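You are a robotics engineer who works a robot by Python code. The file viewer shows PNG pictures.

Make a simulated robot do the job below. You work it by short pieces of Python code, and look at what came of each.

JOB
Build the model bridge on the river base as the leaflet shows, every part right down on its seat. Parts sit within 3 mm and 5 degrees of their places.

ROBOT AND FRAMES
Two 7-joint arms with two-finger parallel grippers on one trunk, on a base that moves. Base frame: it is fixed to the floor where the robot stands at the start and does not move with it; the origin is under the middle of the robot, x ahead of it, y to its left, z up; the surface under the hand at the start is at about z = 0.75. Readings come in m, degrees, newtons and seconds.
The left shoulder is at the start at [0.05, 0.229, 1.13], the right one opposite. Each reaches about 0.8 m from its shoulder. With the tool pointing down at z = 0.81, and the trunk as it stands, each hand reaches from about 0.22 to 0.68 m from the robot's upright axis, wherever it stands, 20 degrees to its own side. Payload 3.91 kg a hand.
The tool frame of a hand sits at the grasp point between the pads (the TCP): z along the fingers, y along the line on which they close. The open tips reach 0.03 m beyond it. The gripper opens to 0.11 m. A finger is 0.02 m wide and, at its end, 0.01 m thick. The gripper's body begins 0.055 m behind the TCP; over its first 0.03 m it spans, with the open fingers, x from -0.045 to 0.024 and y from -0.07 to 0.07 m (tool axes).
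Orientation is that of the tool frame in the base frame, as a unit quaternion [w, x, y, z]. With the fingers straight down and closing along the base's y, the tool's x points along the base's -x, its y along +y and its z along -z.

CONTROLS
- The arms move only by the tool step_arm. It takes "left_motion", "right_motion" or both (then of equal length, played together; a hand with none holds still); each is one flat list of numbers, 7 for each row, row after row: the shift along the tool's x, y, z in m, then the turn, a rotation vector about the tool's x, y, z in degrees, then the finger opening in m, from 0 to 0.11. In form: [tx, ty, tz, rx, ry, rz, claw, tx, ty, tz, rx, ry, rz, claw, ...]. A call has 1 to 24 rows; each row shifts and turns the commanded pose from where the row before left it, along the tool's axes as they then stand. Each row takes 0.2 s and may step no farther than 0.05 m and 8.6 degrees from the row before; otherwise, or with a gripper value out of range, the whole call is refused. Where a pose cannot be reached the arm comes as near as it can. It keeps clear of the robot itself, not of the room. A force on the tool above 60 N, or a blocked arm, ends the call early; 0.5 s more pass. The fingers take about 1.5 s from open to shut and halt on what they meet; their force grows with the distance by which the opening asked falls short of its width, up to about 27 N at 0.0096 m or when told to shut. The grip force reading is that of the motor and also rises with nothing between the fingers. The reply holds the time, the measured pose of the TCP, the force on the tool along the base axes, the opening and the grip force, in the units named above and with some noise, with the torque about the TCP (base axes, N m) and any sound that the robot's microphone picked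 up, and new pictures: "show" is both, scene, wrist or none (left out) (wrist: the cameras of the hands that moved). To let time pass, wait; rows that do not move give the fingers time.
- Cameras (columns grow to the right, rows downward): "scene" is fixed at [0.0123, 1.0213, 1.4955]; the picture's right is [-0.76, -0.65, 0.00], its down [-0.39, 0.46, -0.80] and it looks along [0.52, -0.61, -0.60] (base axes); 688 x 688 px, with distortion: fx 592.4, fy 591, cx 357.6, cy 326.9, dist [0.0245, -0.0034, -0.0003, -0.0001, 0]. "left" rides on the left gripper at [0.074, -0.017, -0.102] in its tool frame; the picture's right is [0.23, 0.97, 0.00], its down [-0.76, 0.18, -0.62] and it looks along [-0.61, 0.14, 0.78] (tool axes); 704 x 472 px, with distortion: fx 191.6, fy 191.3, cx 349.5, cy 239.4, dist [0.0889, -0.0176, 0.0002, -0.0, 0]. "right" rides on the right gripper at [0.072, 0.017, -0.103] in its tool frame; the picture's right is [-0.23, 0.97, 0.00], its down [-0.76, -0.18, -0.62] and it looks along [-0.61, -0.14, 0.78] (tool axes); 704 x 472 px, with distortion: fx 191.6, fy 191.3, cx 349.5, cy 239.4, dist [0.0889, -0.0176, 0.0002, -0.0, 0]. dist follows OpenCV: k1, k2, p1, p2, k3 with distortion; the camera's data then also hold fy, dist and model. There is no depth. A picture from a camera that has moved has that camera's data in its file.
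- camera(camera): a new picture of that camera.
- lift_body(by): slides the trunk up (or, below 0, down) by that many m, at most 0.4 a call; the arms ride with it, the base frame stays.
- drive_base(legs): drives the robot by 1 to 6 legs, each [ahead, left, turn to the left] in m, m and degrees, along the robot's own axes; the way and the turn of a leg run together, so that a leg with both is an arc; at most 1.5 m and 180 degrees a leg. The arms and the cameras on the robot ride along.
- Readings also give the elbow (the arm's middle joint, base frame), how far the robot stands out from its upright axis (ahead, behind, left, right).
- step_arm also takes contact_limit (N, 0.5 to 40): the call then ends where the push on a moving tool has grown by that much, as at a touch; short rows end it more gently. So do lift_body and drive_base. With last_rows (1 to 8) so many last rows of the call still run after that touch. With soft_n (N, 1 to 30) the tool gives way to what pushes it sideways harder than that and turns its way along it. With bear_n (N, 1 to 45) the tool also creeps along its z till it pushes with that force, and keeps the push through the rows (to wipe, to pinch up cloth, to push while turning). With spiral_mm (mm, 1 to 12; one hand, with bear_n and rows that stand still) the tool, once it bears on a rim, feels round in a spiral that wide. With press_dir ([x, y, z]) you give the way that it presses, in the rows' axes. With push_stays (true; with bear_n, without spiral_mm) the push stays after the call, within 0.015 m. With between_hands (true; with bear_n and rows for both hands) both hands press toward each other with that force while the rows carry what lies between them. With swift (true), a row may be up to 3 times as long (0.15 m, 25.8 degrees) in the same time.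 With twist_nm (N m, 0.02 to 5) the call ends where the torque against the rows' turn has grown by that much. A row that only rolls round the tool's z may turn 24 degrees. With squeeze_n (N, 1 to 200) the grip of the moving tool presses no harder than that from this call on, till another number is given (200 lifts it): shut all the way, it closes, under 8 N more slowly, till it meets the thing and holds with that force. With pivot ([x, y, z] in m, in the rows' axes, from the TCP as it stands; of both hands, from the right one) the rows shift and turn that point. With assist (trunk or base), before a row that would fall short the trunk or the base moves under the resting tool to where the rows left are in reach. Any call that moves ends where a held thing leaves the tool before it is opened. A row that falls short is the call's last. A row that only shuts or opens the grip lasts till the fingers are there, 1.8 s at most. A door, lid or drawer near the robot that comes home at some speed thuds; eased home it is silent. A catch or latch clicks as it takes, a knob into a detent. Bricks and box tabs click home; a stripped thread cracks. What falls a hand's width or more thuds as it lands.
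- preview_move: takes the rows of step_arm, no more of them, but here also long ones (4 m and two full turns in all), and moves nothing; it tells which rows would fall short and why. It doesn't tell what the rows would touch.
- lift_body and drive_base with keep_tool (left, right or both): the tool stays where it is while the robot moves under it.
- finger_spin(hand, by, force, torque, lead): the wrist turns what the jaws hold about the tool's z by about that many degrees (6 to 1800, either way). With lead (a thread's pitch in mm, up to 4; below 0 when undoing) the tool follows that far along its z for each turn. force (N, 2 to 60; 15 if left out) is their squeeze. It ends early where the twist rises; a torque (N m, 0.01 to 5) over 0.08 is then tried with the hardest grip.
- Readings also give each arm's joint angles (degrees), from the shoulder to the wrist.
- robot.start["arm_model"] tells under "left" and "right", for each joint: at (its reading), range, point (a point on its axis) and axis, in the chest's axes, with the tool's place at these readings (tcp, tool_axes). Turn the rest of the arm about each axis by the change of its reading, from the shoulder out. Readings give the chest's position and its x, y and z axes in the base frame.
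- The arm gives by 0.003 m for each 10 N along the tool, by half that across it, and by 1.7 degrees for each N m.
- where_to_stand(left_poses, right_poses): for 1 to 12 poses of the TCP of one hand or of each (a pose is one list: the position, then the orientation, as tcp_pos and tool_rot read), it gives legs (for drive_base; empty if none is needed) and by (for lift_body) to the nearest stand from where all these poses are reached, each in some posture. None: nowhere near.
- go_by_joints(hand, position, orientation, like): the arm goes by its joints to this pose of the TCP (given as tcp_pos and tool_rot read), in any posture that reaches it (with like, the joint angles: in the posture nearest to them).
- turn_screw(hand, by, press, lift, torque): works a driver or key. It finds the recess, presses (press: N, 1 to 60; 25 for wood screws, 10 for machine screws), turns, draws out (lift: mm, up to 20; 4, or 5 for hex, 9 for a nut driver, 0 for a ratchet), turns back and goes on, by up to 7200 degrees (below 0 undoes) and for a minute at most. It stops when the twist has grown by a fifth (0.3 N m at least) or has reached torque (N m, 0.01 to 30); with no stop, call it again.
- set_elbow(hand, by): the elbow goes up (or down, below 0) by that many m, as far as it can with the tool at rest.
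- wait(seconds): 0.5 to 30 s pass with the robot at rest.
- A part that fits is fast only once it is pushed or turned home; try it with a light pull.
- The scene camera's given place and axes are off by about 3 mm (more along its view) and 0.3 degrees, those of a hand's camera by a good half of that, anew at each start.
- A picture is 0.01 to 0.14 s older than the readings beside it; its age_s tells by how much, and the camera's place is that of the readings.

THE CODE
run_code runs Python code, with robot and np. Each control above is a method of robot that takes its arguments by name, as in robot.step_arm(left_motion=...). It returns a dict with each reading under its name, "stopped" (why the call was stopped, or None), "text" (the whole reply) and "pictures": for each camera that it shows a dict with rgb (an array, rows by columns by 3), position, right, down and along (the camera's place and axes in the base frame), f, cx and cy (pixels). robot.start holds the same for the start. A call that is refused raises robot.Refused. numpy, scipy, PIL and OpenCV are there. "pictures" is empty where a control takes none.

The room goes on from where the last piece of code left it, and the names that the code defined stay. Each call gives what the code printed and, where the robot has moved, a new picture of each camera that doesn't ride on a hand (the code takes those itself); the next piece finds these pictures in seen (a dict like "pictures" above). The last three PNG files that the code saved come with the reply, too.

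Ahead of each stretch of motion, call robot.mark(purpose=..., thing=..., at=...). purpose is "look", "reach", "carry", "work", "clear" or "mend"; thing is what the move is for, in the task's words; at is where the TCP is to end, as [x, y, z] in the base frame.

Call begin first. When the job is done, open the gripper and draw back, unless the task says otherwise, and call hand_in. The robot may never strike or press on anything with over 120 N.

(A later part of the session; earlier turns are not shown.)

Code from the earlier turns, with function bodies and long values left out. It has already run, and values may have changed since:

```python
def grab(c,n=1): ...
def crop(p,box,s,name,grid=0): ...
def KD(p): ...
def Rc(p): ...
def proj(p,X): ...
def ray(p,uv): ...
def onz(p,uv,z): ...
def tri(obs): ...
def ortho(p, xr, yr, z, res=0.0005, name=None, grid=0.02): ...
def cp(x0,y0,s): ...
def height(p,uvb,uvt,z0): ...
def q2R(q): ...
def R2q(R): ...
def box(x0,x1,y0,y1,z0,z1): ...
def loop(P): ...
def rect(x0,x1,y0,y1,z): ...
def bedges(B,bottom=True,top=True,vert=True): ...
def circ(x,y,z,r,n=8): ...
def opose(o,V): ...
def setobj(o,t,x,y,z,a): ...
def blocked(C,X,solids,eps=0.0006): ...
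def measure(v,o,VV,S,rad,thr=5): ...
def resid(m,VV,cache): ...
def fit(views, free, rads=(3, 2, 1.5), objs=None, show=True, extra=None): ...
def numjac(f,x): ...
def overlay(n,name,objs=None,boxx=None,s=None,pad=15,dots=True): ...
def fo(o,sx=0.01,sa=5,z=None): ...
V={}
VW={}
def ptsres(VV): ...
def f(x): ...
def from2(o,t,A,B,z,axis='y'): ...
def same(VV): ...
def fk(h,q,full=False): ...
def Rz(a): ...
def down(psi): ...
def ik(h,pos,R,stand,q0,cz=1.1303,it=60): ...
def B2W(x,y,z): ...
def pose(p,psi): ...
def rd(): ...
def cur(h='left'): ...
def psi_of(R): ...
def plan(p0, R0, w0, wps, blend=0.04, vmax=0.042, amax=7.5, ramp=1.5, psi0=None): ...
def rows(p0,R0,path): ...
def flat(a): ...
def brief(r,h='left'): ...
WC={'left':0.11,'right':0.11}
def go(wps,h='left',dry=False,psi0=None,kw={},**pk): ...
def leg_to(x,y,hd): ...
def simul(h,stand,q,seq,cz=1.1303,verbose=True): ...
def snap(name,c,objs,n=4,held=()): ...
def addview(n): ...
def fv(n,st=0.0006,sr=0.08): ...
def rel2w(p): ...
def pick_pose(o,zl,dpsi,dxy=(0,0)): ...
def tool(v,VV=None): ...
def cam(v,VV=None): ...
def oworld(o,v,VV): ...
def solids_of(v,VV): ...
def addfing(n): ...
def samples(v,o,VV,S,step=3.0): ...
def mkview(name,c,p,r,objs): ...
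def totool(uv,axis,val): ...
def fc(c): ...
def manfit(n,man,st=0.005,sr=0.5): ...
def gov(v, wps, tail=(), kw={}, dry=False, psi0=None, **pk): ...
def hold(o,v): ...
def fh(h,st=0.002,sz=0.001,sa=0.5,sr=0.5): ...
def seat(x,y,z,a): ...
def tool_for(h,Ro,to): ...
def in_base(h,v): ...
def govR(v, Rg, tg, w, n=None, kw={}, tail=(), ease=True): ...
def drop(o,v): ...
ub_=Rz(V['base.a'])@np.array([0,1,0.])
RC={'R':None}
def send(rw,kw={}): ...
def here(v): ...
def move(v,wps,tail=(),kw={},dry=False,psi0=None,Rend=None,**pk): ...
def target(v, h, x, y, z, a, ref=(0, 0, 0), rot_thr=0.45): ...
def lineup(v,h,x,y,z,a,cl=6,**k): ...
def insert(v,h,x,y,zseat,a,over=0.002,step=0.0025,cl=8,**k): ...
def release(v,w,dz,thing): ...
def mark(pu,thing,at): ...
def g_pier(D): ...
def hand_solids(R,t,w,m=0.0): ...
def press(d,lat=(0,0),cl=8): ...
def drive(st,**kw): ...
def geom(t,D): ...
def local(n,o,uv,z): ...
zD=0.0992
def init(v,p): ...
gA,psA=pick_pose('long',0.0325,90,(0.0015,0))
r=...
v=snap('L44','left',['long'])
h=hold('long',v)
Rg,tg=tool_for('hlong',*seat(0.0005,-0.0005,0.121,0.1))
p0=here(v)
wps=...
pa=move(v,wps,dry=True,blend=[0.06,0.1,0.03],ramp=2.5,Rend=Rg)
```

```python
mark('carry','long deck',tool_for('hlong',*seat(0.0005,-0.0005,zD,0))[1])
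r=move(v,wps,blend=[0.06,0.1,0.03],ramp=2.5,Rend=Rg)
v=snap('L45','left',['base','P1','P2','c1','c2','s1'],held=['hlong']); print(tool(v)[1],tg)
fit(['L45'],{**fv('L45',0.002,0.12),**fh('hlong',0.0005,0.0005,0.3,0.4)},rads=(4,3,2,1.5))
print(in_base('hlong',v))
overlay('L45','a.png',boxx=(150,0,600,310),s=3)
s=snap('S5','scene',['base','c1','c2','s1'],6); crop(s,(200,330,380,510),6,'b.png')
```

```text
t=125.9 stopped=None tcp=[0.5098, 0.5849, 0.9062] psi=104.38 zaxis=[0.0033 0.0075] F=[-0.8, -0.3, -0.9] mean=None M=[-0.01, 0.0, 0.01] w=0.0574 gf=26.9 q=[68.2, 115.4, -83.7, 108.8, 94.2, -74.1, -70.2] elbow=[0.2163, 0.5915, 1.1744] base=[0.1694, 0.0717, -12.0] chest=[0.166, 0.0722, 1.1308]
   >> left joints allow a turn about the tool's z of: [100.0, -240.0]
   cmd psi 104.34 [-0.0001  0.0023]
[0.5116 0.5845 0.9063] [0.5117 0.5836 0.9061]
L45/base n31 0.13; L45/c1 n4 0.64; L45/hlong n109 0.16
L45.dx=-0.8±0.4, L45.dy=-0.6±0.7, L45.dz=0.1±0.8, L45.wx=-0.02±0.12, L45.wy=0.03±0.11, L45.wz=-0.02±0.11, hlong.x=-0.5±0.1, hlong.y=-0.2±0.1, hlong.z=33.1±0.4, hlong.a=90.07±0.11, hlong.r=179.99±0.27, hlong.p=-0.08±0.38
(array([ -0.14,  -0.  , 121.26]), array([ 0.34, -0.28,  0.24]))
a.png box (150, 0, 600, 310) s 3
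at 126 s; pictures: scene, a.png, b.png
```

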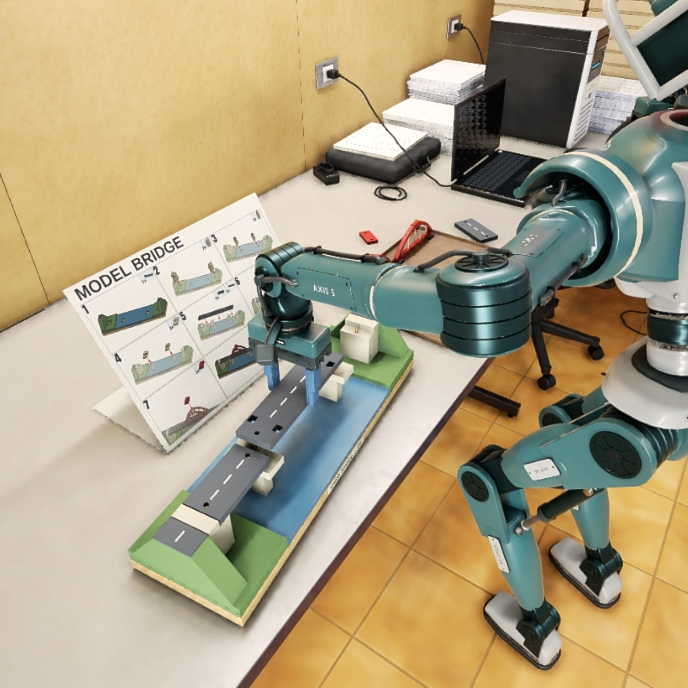

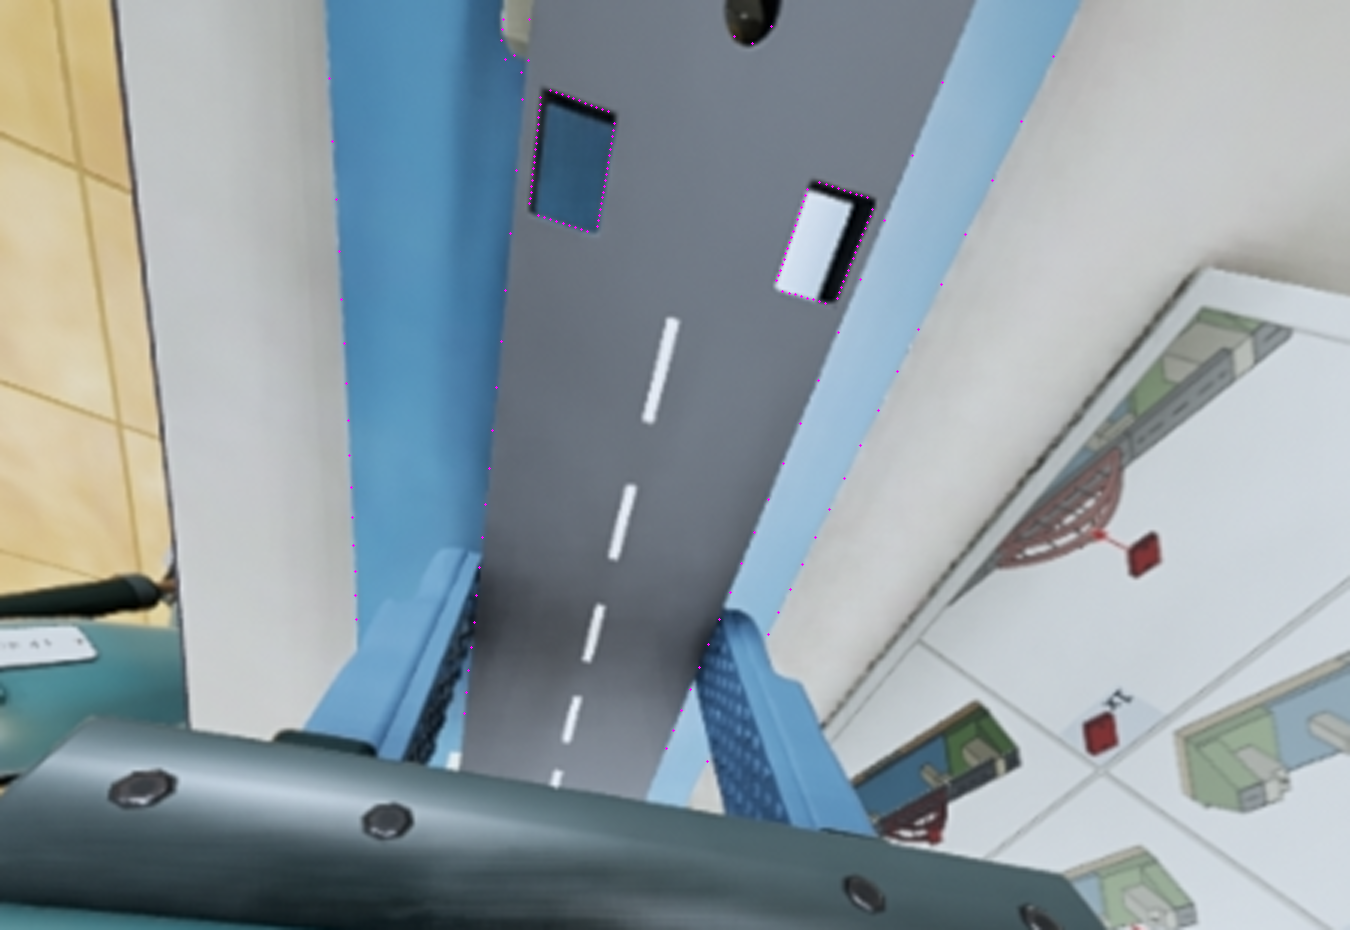

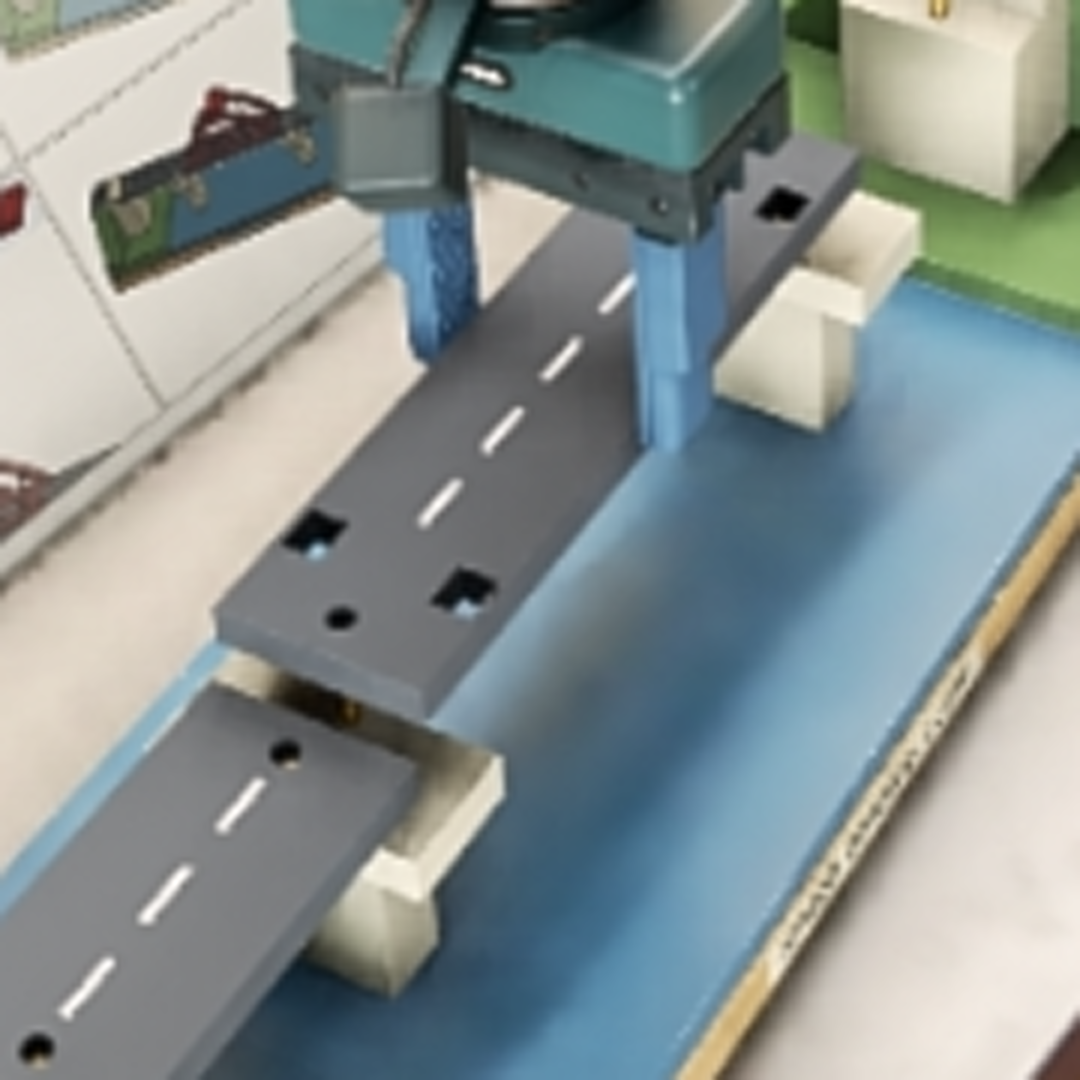

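```python
def oworld(o,v,VV):
    R,t=opose(o,VV)
    if o in v['held']:
        Rt,tt=tool(VW[v['tv']] if 'tv' in v else v,VV); return Rt@R, Rt@t+tt
    return R,t
def link(s,n,h,objs):
    s['tv']=n; s['held']=[h]; s['objs']=list(objs)+[h]
armmask=[(245,230),(688,230),(688,380),(440,362),(380,322),(333,320),(332,352),(322,372),(245,368)]
link(s,'L45','hlong',['c1','c2','s1','P1','P2']); s['mask']=[armmask]
fit(['L45','S5'],{**fv('L45',0.002,0.12),**fh('hlong',0.0005,0.0005,0.3,0.4),'c1.x':0.0005,'c1.y':0.0005,'c2.x':0.0005,'c2.y':0.0005},rads=(2,1.5,1.2))
print(in_base('hlong',v),in_base('c1',v),in_base('c2',v))
overlay('S5','b.png',boxx=(200,330,380,510),s=6); overlay('L45','a.png',boxx=(300,0,440,60),s=9)
```

```text
L45/base n31 0.11; L45/c1 n2 0.42; L45/hlong n109 0.14; S5/c1 n32 0.37; S5/c2 n18 0.09; S5/s1 n114 0.14; S5/P1 n12 0.22; S5/P2 n12 0.44; S5/hlong n76 0.18
L45.dx=-0.7±0.3, L45.dy=-1.4±0.5, L45.dz=0.0±0.4, L45.wx=-0.04±0.11, L45.wy=0.03±0.11, L45.wz=0.01±0.10, hlong.x=-0.5±0.1, hlong.y=-0.2±0.1, hlong.z=33.1±0.3, hlong.a=90.04±0.10, hlong.r=179.99±0.25, hlong.p=-0.27±0.36, c1.x=484.6±0.3, c1.y=688.9±0.4, c2.x=539.5±0.4, c2.y=476.3±0.4
(array([ -0.15,  -0.81, 121.14]), array([ 0.32, -0.08,  0.31])) (array([  0.17, 108.6 ,  85.28]), array([   0.  ,    0.  , -179.99])) (array([   1.39, -110.97,   84.81]), array([0.  , 0.  , 0.25]))
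b.png box (200, 330, 380, 510) s 6
a.png box (300, 0, 440, 60) s 9
at 126 s; pictures: b.png, a.png
```

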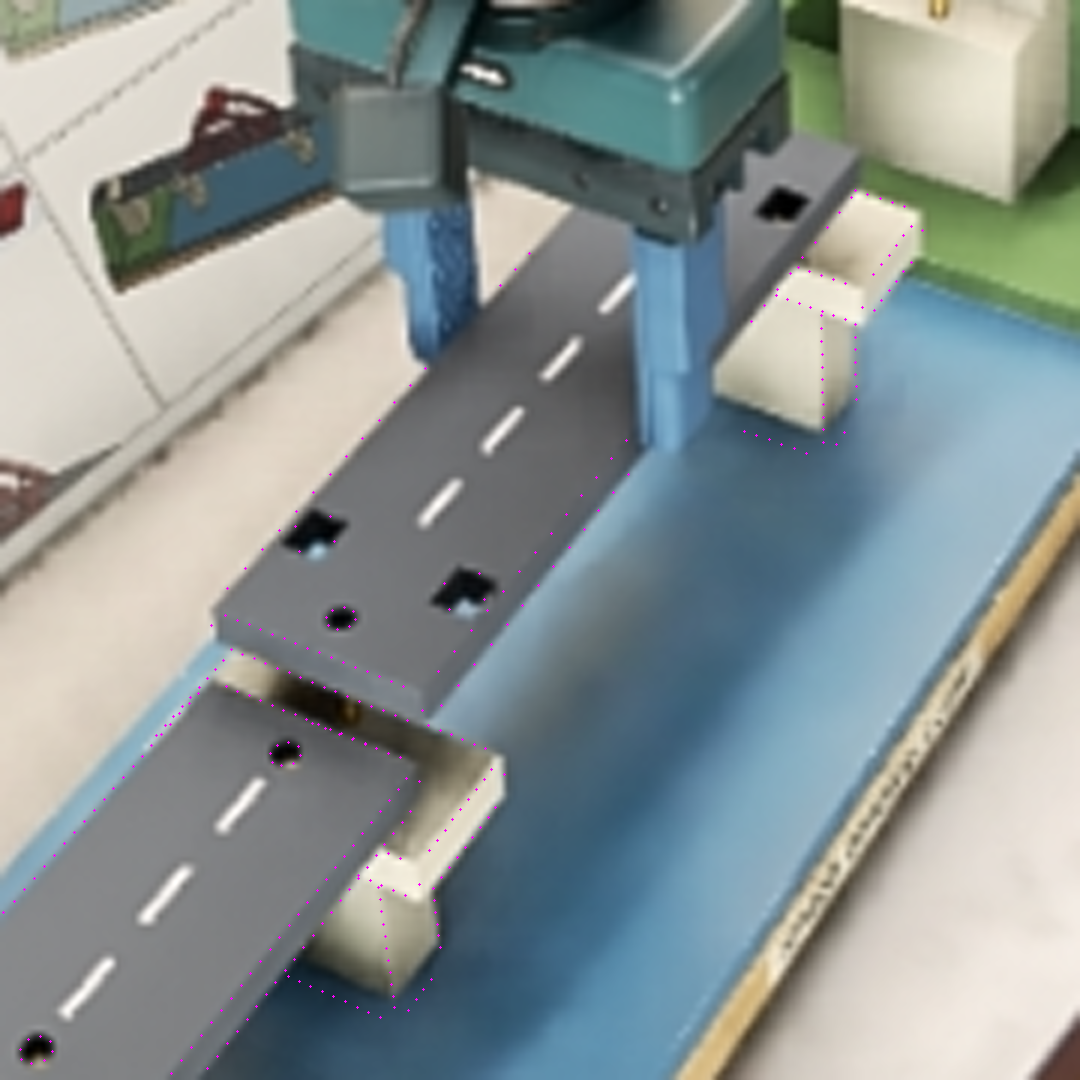

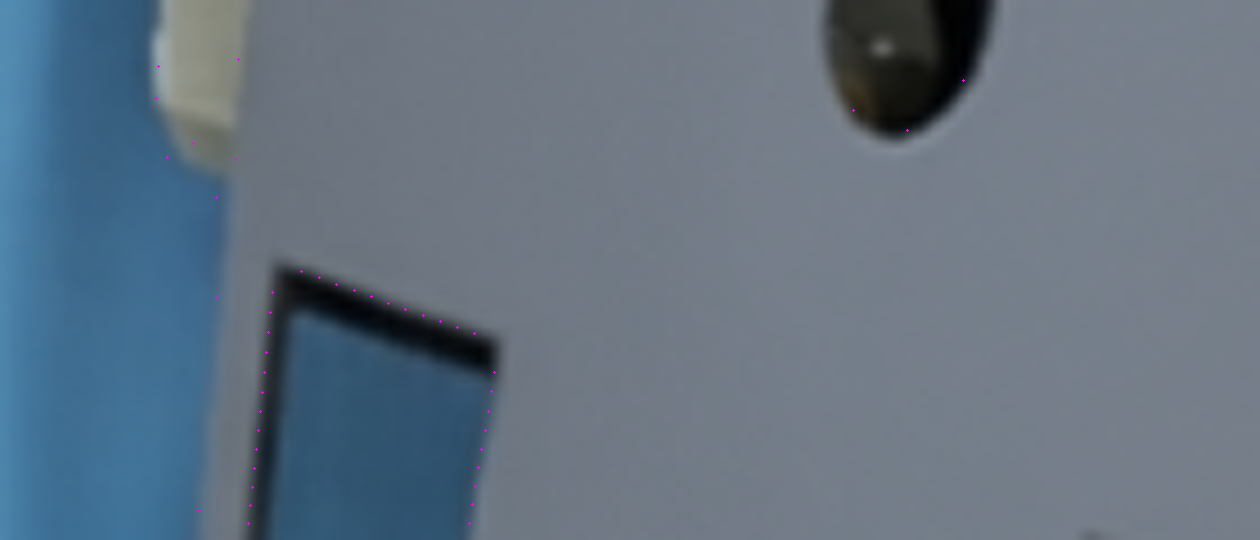

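```python
k=cp(300,0,9); print('cap corner seen',local('L45','c1',k(162,105),V['ch']),'model',V['cx'],V['cy'])
pb=tool(v)[1]
r=insert(v,'hlong',0.0006,-0.0007,zD,0.25,step=0.0028,over=0.0028,rot_thr=1)
v=snap('L46','left',['base','P1','P2','c1','c2','s1'],held=['hlong']); init(v,pb+[0.0007,0,-0.022])
s=snap('S6','scene',[],6); link(s,'L46','hlong',['c1','c2','s1']); s['mask']=[armmask]
fit(['L46','S6'],{**fv('L46',0.003,0.12),**fh('hlong',0.0003,0.0003,0.2,0.3)},rads=(3,2,1.5))
print(in_base('hlong',v))
overlay('L46','a.png',boxx=(290,0,500,280),s=4,dots=False); crop(s,(200,330,380,510),6,'b.png')
```

```text
cap corner seen [37.6 17.1 13.2] model 0.037976023156551554 0.01802955429159355
shift [  0.7   0.3 -24.7] turn [0. 0. 0.]
t=128.4 stopped=None tcp=[0.5104, 0.5851, 0.8832] psi=104.38 zaxis=[0.0026 0.0132] F=[-0.7, 1.3, 5.4] mean=[-1.15, 0.46, 4.88] M=[0.22, 0.17, -0.03] w=0.0574 gf=26.8 q=[66.9, 113.8, -86.6, 108.0, 92.7, -70.2, -69.5] elbow=[0.2247, 0.5919, 1.1729] base=[0.1694, 0.0716, -12.0] chest=[0.1657, 0.0717, 1.1309]
   >> left joints allow a turn about the tool's z of: [100.0, -240.0]
   cmd psi 104.34 [-0.0001  0.0023]
L46/base n31 0.22; L46/c1 n18 0.26; L46/hlong n108 0.12; S6/c1 n26 0.29; S6/c2 n12 0.09; S6/s1 n115 0.11; S6/hlong n63 0.11
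L46.dx=1.4±0.3, L46.dy=-1.6±0.2, L46.dz=-0.4±0.4, L46.wx=-0.03±0.11, L46.wy=0.00±0.11, L46.wz=-0.03±0.10, hlong.x=-0.5±0.1, hlong.y=-0.2±0.1, hlong.z=33.3±0.2, hlong.a=90.07±0.09, hlong.r=179.75±0.19, hlong.p=-0.34±0.28
(array([ 1.18, -1.82, 98.72]), array([0.41, 0.13, 0.21]))
a.png box (290, 0, 500, 280) s 4
at 128 s; pictures: scene, a.png, b.png
```

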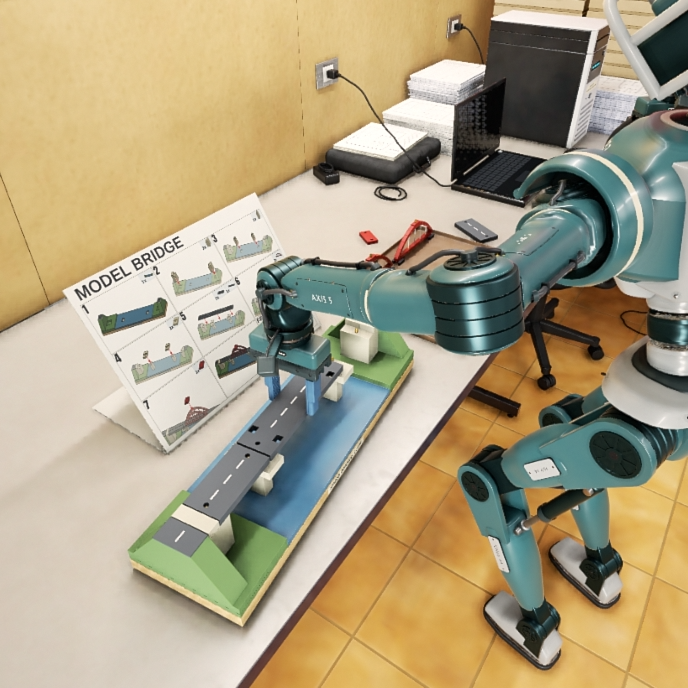

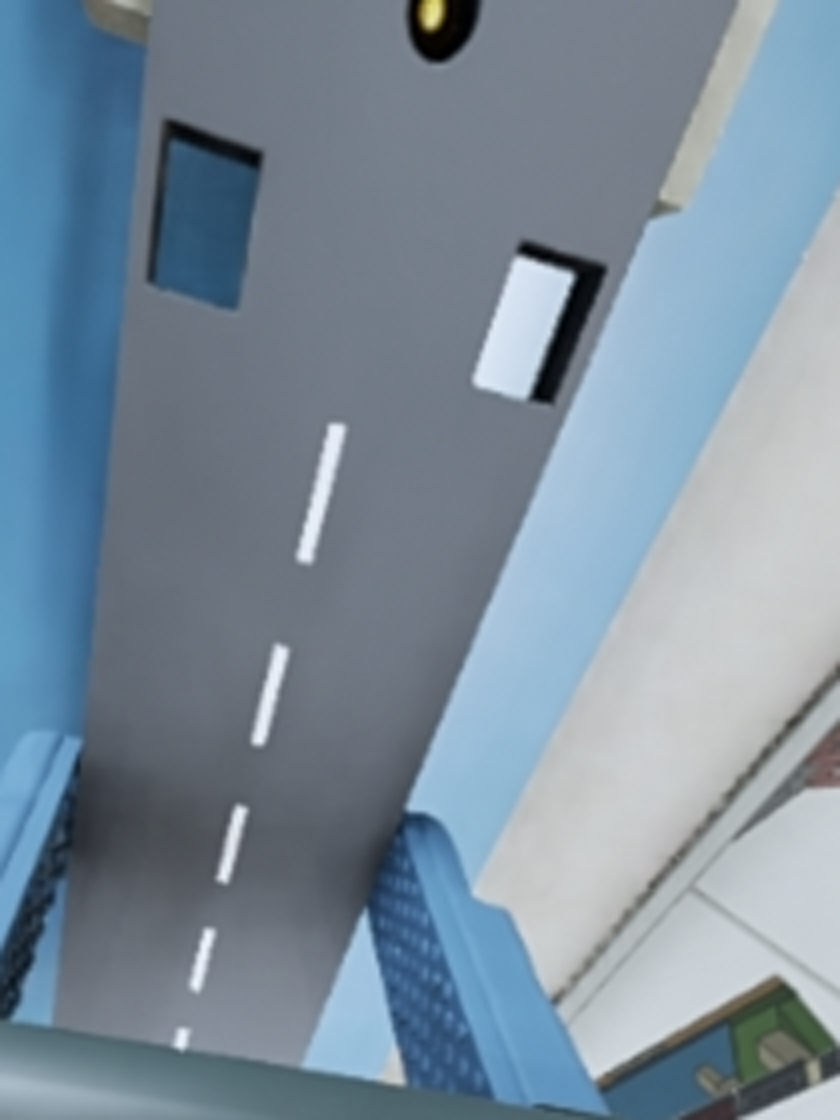

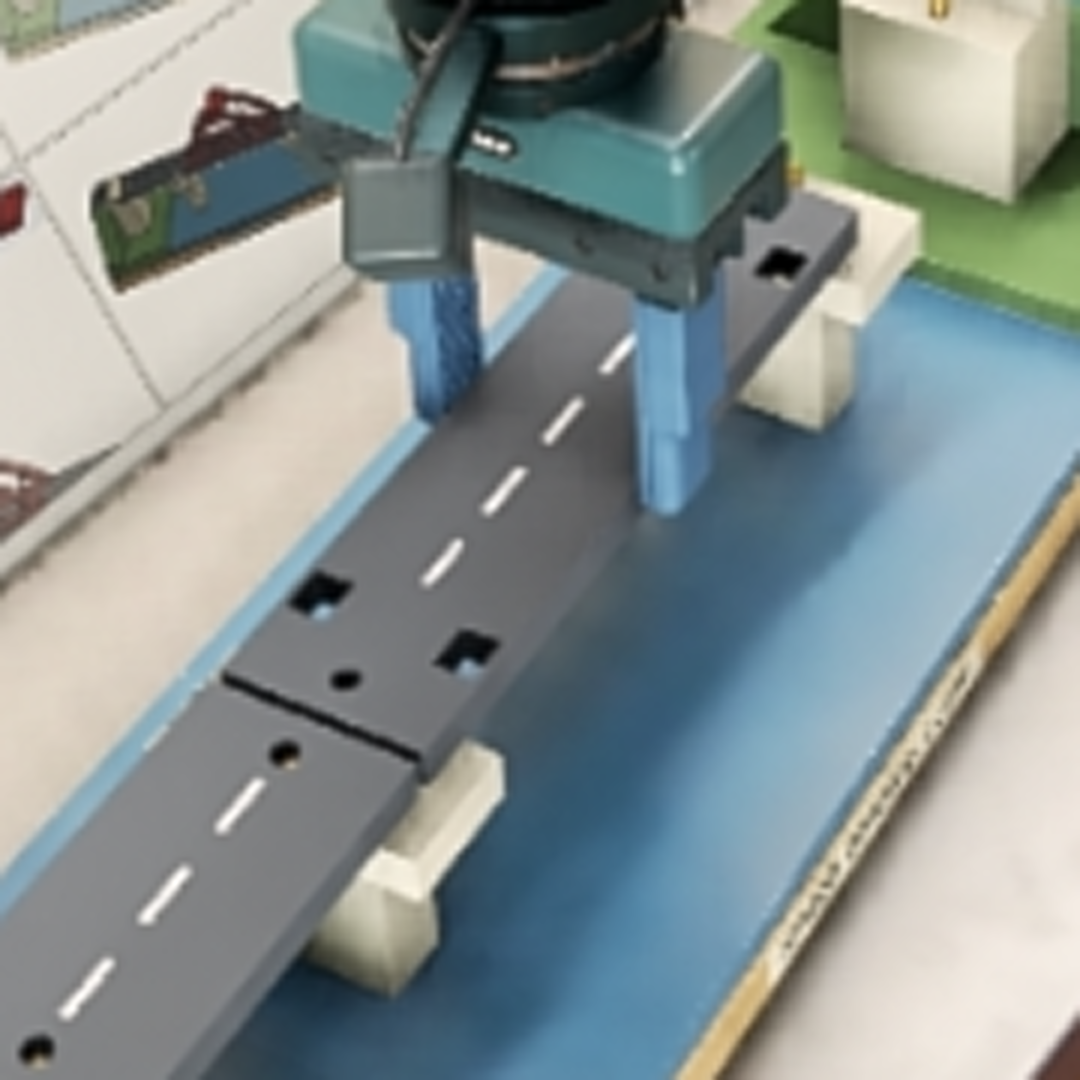

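```python
def nudge(dv,du,dz,n=2,cl=6):
    d=Rz(V['base.a'])@np.array([dv,du,dz]); R0=RC['R']; w=WC['left']
    pa=[(d*(i+1)/n,R0,w) for i in range(n)]
    return send(rows(np.zeros(3),R0,pa+[pa[-1]]*2),dict(contact_limit=cl)),d
pb=tool(v)[1]
r,d=nudge(-0.0010,0.0015,0.0015)
v=snap('L47','left',['base','P1','P2','c1','c2','s1'],held=['hlong']); init(v,pb+d*[1,1,0])
s=snap('S7','scene',[],6); link(s,'L47','hlong',['c1','c2','s1']); s['mask']=[armmask]
fit(['L47','S7'],{**fv('L47',0.003,0.12),**fh('hlong',0.0003,0.0003,0.2,0.3),'c1.x':0.001,'c1.y':0.001,'c2.x':0.001,'c2.y':0.001,'s1.x':0.001,'s1.y':0.001},rads=(3,2,1.5))
for o in ('hlong','c1','c2','s1'): print(o,in_base(o,v))
overlay('L47','a.png',boxx=(290,0,500,280),s=4,dots=False); crop(s,(200,330,380,510),6,'b.png')
```

```text
t=129.4 stopped=None tcp=[0.5101, 0.5855, 0.8833] psi=104.38 zaxis=[0.003  0.0104] F=[0.0, -0.2, 2.1] mean=[0.84, -0.29, 2.57] M=[0.18, 0.08, 0.02] w=0.0574 gf=27.4 q=[66.9, 113.9, -86.6, 108.1, 92.8, -70.1, -69.7] elbow=[0.2234, 0.5915, 1.1723] base=[0.1695, 0.0716, -12.0] chest=[0.1659, 0.0719, 1.1308]
   >> left joints allow a turn about the tool's z of: [100.0, -240.0]
   cmd psi 104.34 [-0.0001  0.0023]
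L47/base n31 0.13; L47/c1 n18 0.16; L47/hlong n108 0.15; S7/c1 n26 0.21; S7/c2 n13 0.11; S7/s1 n115 0.16; S7/hlong n62 0.10
L47.dx=0.8±0.3, L47.dy=-1.1±0.3, L47.dz=-0.1±0.4, L47.wx=-0.01±0.11, L47.wy=-0.01±0.11, L47.wz=0.00±0.10, hlong.x=-0.5±0.1, hlong.y=-0.2±0.1, hlong.z=33.3±0.2, hlong.a=90.08±0.09, hlong.r=179.74±0.20, hlong.p=-0.37±0.28, c1.x=484.4±0.3, c1.y=689.3±0.4, c2.x=539.4±0.6, c2.y=476.4±0.7, s1.x=470.7±0.2, s1.y=745.5±0.3
hlong (array([ 1.  , -1.45, 98.93]), array([0.29, 0.05, 0.17]))
c1 (array([  0.12, 109.01,  85.28]), array([   0.  ,    0.  , -179.99]))
c2 (array([   1.33, -110.82,   84.81]), array([0.  , 0.  , 0.25]))
s1 (array([  0.57, 166.88,  99.4 ]), array([0.18, 0.  , 0.18]))
a.png box (290, 0, 500, 280) s 4
at 129 s; pictures: scene, a.png, b.png
```

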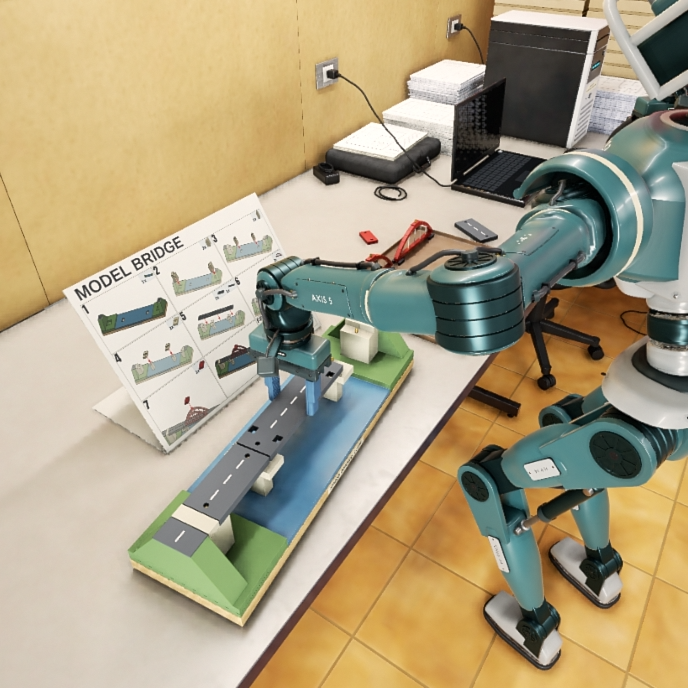

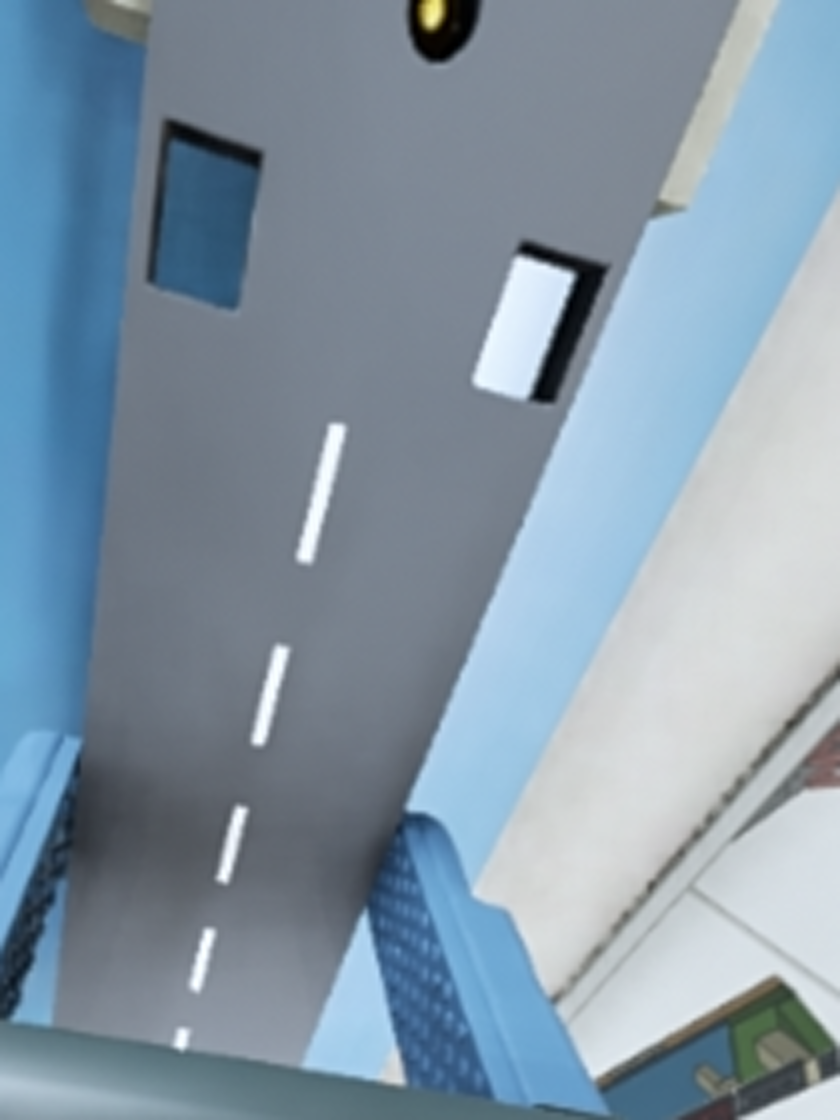

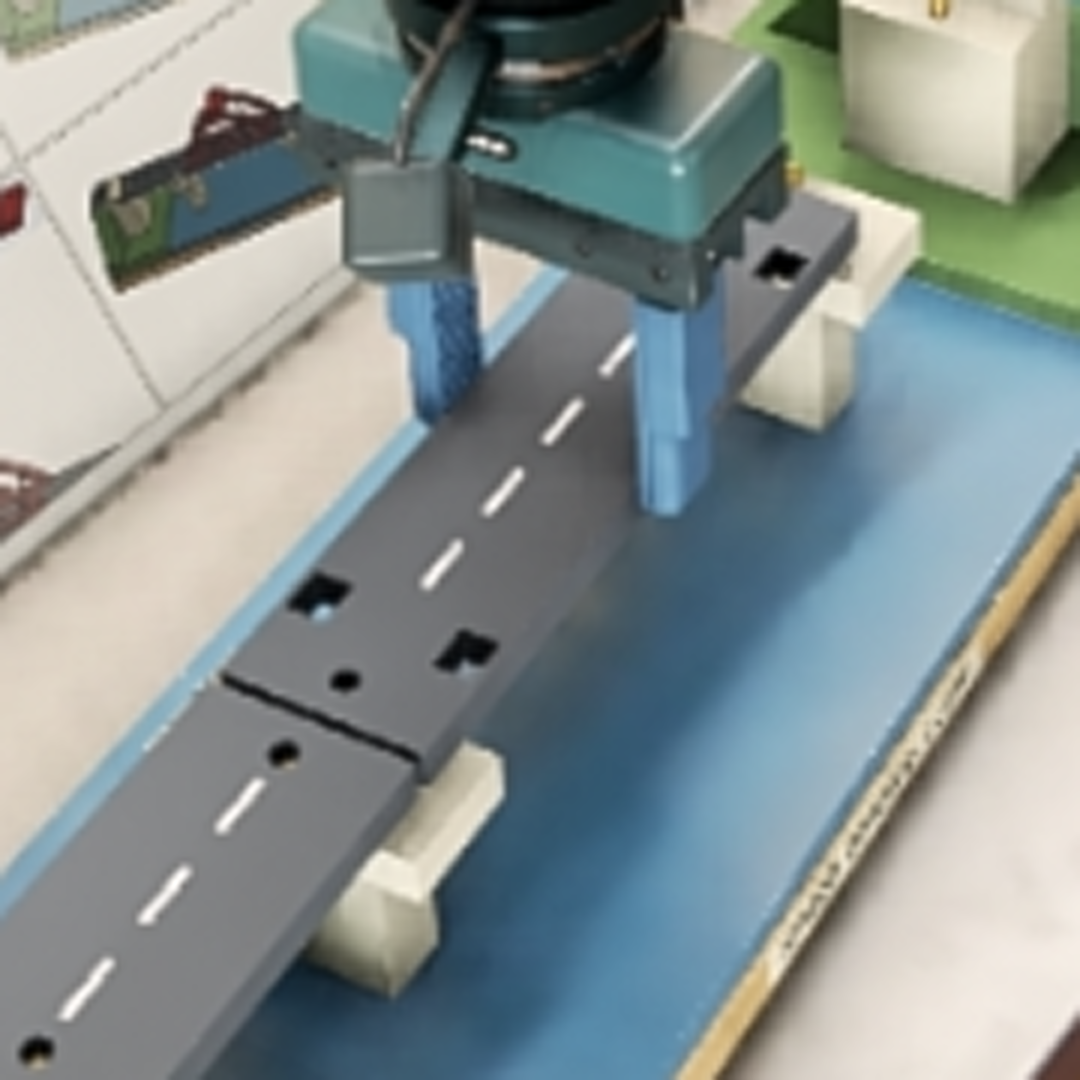

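```python
pb=tool(v)[1]
R0=RC['R']; w=WC['left']; Rb_=Rz(V['base.a'])
pa=[(Rb_@np.array(x)/1000,R0,w) for x in ((0,0,1.6),(-0.3,0.5,1.6),(-0.6,1.0,1.6),(-0.6,1.0,1.6),(-0.6,1.0,1.6))]
r=send(rows(np.zeros(3),R0,pa),dict(contact_limit=6))
v=snap('L48','left',['base','P1','P2','c1','c2','s1'],held=['hlong']); init(v,pb+Rb_@np.array([-0.0008,0.0013,0.0005]))
s=snap('S8','scene',[],6); link(s,'L48','hlong',['c1','c2','s1']); s['mask']=[armmask]
fit(['L48','S8'],{**fv('L48',0.003,0.12),**fh('hlong',0.0003,0.0003,0.2,0.3),'c1.x':0.001,'c1.y':0.001,'c2.x':0.001,'c2.y':0.001,'s1.x':0.001,'s1.y':0.001},rads=(3,2,1.5))
for o in ('hlong','c1','c2','s1'): print(o,in_base(o,v))
overlay('L48','a.png',boxx=(290,0,500,280),s=4,dots=False); crop(s,(200,330,380,510),6,'b.png')
```

```text
t=130.6 stopped=None tcp=[0.509, 0.5855, 0.8855] psi=104.38 zaxis=[0.0065 0.0051] F=[0.4, -0.1, -1.6] mean=[0.14, -0.35, -1.15] M=[0.0, 0.0, 0.01] w=0.0574 gf=26.8 q=[67.0, 114.4, -86.6, 108.0, 93.3, -70.1, -70.3] elbow=[0.2253, 0.5889, 1.1735] base=[0.1694, 0.0716, -12.0] chest=[0.166, 0.0722, 1.1308]
   >> left joints allow a turn about the tool's z of: [100.0, -240.0]
   cmd psi 104.34 [-0.0001  0.0023]
L48/base n31 0.12; L48/c1 n23 0.12; L48/hlong n108 0.15; S8/c1 n25 0.28; S8/c2 n12 0.09; S8/s1 n115 0.17; S8/hlong n60 0.13
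L48.dx=0.9±0.3, L48.dy=-1.4±0.3, L48.dz=-0.7±0.4, L48.wx=-0.00±0.11, L48.wy=-0.01±0.11, L48.wz=-0.03±0.09, hlong.x=-0.5±0.1, hlong.y=-0.2±0.1, hlong.z=33.3±0.2, hlong.a=90.08±0.09, hlong.r=179.78±0.20, hlong.p=-0.40±0.28, c1.x=484.5±0.3, c1.y=689.6±0.4, c2.x=539.4±0.6, c2.y=476.7±0.7, s1.x=470.6±0.2, s1.y=745.9±0.3
hlong (array([  0.13,  -0.03, 100.28]), array([-0.06,  0.1 ,  0.29]))
c1 (array([  0.27, 109.28,  85.28]), array([   0.  ,    0.  , -179.99]))
c2 (array([   1.4 , -110.6 ,   84.81]), array([0.  , 0.  , 0.25]))
s1 (array([  0.58, 167.28,  99.4 ]), array([0.18, 0.  , 0.18]))
a.png box (290, 0, 500, 280) s 4
at 131 s; pictures: scene, a.png, b.png
```

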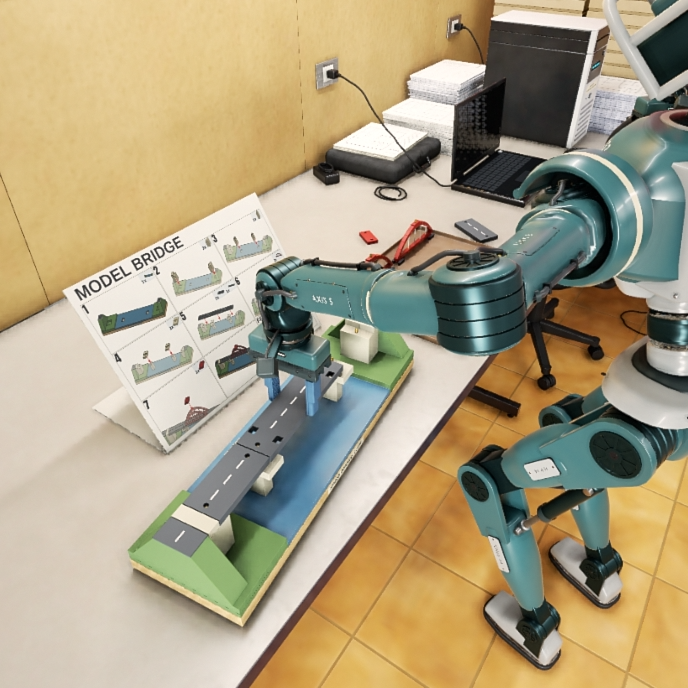

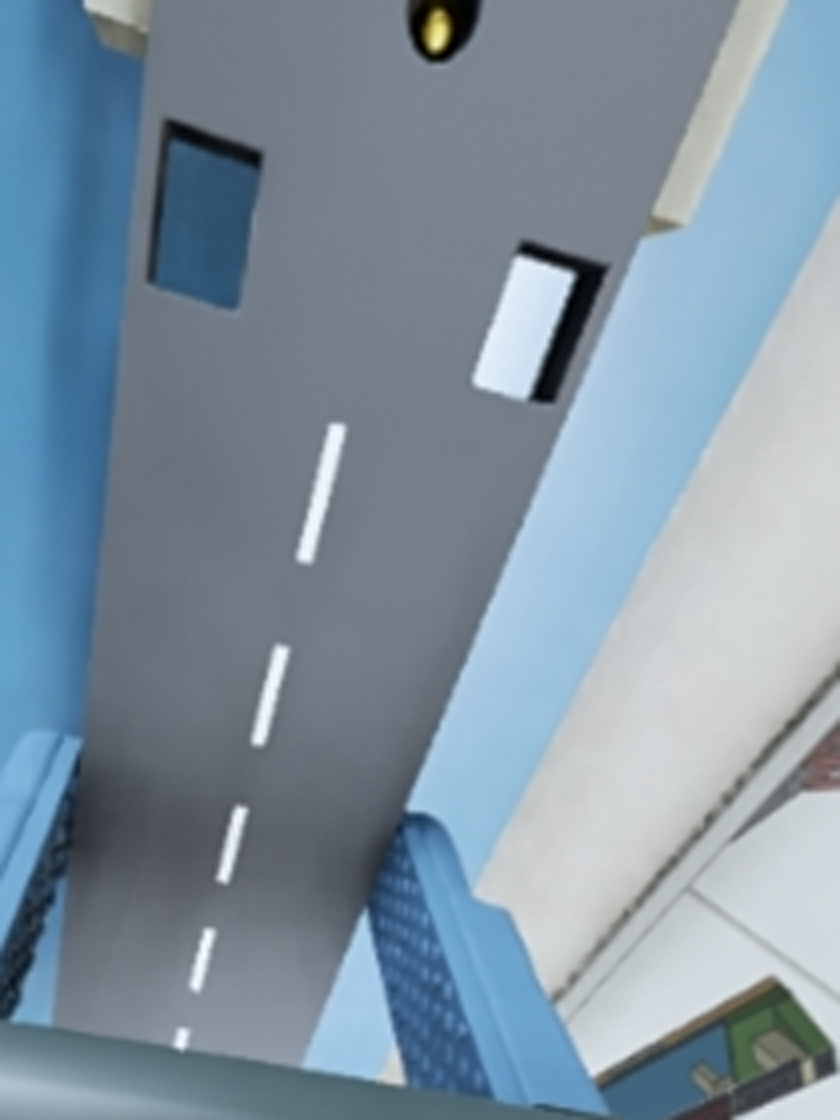

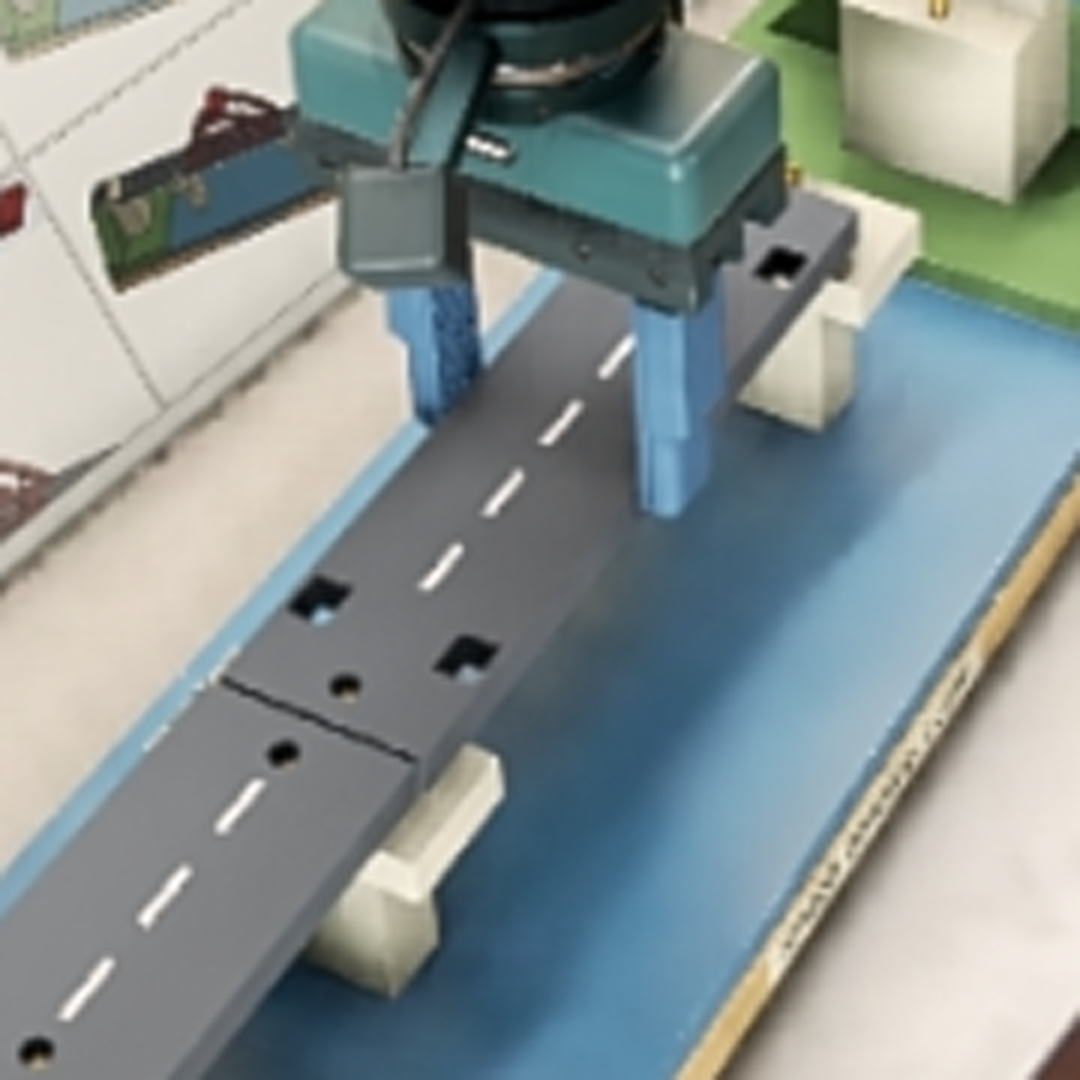

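```python
pb=tool(v)[1]; drop('long',v); V['long.z']-=0.0013
r=send(rows(np.zeros(3),RC['R'],[(np.array([0,0,-0.0017]),RC['R'],WC['left'])]*2))
class _v: pass
p1=pb+[0,0,-0.0015]
mark('clear','long deck',p1+[0,0,0.04]); R0=RC['R']
r=send(rows(p1,R0,[(p1,R0,0.074)]+[(p1+np.array([0,0,0.042*s_]),R0,0.074) for s_ in (0.25,0.75,1)]))
v=snap('L49','left',['base','P1','P2','c1','c2','s1','long']); init(v,p1+[0,0,0.041])
s=snap('S9','scene',['c1','c2','s1','long'],6); s['mask']=[[(245,200),(688,200),(688,380),(440,350),(380,312),(333,310),(332,342),(322,362),(245,350)]]
fit(['L49','S9'],{**fv('L49',0.003,0.12),**fo('long',0.001,0.3,0.001),'long.r':0.3,'c1.x':0.001,'c1.y':0.001,'c2.x':0.001,'c2.y':0.001,'s1.x':0.001,'s1.y':0.001},rads=(3,2,1.5))
for o in ('long','c1','c2','s1'): print(o,in_base(o,v))
overlay('L49','a.png',boxx=(250,0,500,280),s=4); crop(s,(200,330,380,510),6,'b.png')
st4=(0.232,-0.10,-22)
q0=np.array(rd()['left_joint angles']); T,RT=fk('left',q0); print('after drive',Rz(st4[2])@T+[st4[0],st4[1],1.13])
seq=[('via',[.68,.1,.925],125),('s2h',[.695,-.26,.9],159),('s2',[.695,-.26,.785],159),('s2h',[.695,-.26,.925],165),('via',[.66,.1,.925],225),('spanR',B2W(0,-.166,.15),284),('up',B2W(0,-.166,.173),284),
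('ar1h',[.737,.128,.9],277),('ar1',[.737,.128,.84],277),('ar1h',[.737,.128,.97],277),('far',B2W(.021,0,.2),284),('up',B2W(.021,0,.25),284),('ar2h',[.76,-.074,.95],277),('ar2',[.76,-.074,.84],277),('ar2h',[.76,-.074,1.0],277),('near',B2W(-.021,0,.2),284),('up',B2W(-.021,0,.25),284),
('brh',[.887,-.046,.93],243),('br',[.887,-.046,.784],243),('brh',[.88,-.04,.95],243),('top',B2W(0,0,.22),284)]
q=simul('left',st4,q0,seq)
```

```text
t=131.1 stopped=None tcp=[0.5095, 0.5859, 0.8838] psi=104.38 zaxis=[0.003  0.0104] F=[-0.5, -1.5, 0.8] mean=None M=[0.19, 0.08, -0.03] w=0.0574 gf=26.8 q=[66.9, 114.2, -86.7, 108.0, 93.0, -70.0, -70.0] elbow=[0.2271, 0.5921, 1.175] base=[0.1694, 0.0716, -12.0] chest=[0.1659, 0.072, 1.1309]
   >> left joints allow a turn about the tool's z of: [100.0, -240.0]
   cmd psi 104.34 [-0.0001  0.0023]
t=132.5 stopped=None tcp=[0.5085, 0.5857, 0.9238] psi=104.38 zaxis=[0.0081 0.0039] F=[0.9, 0.3, 0.0] mean=None M=[-0.04, 0.01, 0.01] w=0.0744 gf=0.0 q=[70.6, 116.3, -82.3, 109.0, 94.7, -77.5, -70.9] elbow=[0.2143, 0.5904, 1.176] base=[0.1694, 0.0717, -12.0] chest=[0.1666, 0.0721, 1.1335]
   >> left joints allow a turn about the tool's z of: [100.0, -240.0]
   cmd psi 104.34 [-0.0001  0.0023]
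L49/base n37 0.13; L49/c1 n35 0.17; L49/c2 n1 0.18; L49/s1 n5 0.06; L49/long n110 0.12; S9/c1 n25 0.31; S9/c2 n17 0.07; S9/s1 n114 0.17; S9/long n105 0.16
L49.dx=0.7±0.3, L49.dy=-1.1±0.3, L49.dz=0.1±0.4, L49.wx=0.01±0.11, L49.wy=0.00±0.11, L49.wz=0.04±0.09, long.x=511.2±0.2, long.y=583.2±0.2, long.a=14.46±0.11, long.z=851.2±0.4, long.r=0.15±0.18, c1.x=484.5±0.3, c1.y=689.4±0.3, c2.x=539.4±0.6, c2.y=476.5±0.6, s1.x=470.5±0.2, s1.y=745.8±0.2
long (array([ 0.16, -0.39, 99.24]), array([0.15, 0.  , 0.29]))
c1 (array([  0.21, 109.09,  85.28]), array([   0.  ,    0.  , -179.99]))
c2 (array([   1.38, -110.82,   84.81]), array([0.  , 0.  , 0.25]))
s1 (array([  0.53, 167.24,  99.4 ]), array([0.18, 0.  , 0.18]))
a.png box (250, 0, 500, 280) s 4
after drive [0.6589 0.346  0.9217]
via      q=[ 71.  84. -73. 125.  87. -89.   8.] err=0.0 elbow=[0.53 0.36 1.12]
s2h      q=[ 77.  15. -79.  82.  76. -96.  66.] err=0.0 elbow=[0.66 0.04 1.06]
s2       q=[ 67.  13. -85.  75.  68. -84.  63.] err=0.0 elbow=[0.65 0.03 1.01]
s2h      q=[ 78.  15. -77.  83.  77. -99.  73.] err=0.0 elbow=[0.66 0.04 1.07]
via      q=[ 63.  86. -66. 130.  87. -89. 110.] err=0.0 elbow=[0.52 0.36 1.12]
spanR    q=[ 62. 135. -92. 111. 102. -63.  99.] err=0.0 elbow=[0.29 0.38 1.22]
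up       q=[ 62. 136. -88. 111. 103. -66.  98.] err=0.0 elbow=[0.28 0.37 1.23]
ar1h     q=[ 57.  80. -61. 111.  84. -88. 149.] err=0.0 elbow=[0.54 0.35 1.1 ]
ar1      q=[ 51.  79. -65. 109.  79. -80. 149.] err=0.0 elbow=[0.54 0.35 1.09]
ar1h     q=[  64.   80.  -56.  112.   89. -100.  149.] err=0.0 elbow=[0.54 0.35 1.11]
far      q=[ 69. 128. -90.  70. 108. -79.  66.] err=0.0 elbow=[0.31 0.39 1.19]
up       q=[ 65. 129. -82.  69. 109. -85.  66.] err=0.0 elbow=[0.31 0.39 1.21]
ar2h     q=[  64.   40.  -52.   98.   72. -112.  167.] err=0.0 elbow=[0.65 0.18 1.03]
ar2      q=[ 54.  41. -57.  95.  64. -99. 164.] err=0.0 elbow=[0.62 0.19 0.99]
ar2h     q=[  72.   41.  -54.   97.   79. -115.  169.] err=0.0 elbow=[0.66 0.18 1.07]
near     q=[ 67. 135. -93.  77. 110. -76.  65.] err=0.0 elbow=[0.27 0.38 1.21]
up       q=[ 63. 137. -85.  76. 112. -82.  64.] err=0.0 elbow=[0.27 0.37 1.23]
brh      q=[  71.   33.  -53.   63.   63. -105.  106.] err=0.0 elbow=[0.66 0.14 1.05]
br       q=[ 60.  29. -56.  53.  59. -87. 102.] err=0.0 elbow=[0.64 0.13 1.  ]
brh      q=[  72.   35.  -52.   66.   64. -107.  108.] err=0.0 elbow=[0.66 0.15 1.06]
top      q=[ 56. 133. -90.  74. 120. -73.  63.] err=0.0 elbow=[0.3  0.38 1.24]
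at 133 s; pictures: scene, a.png, b.png
```

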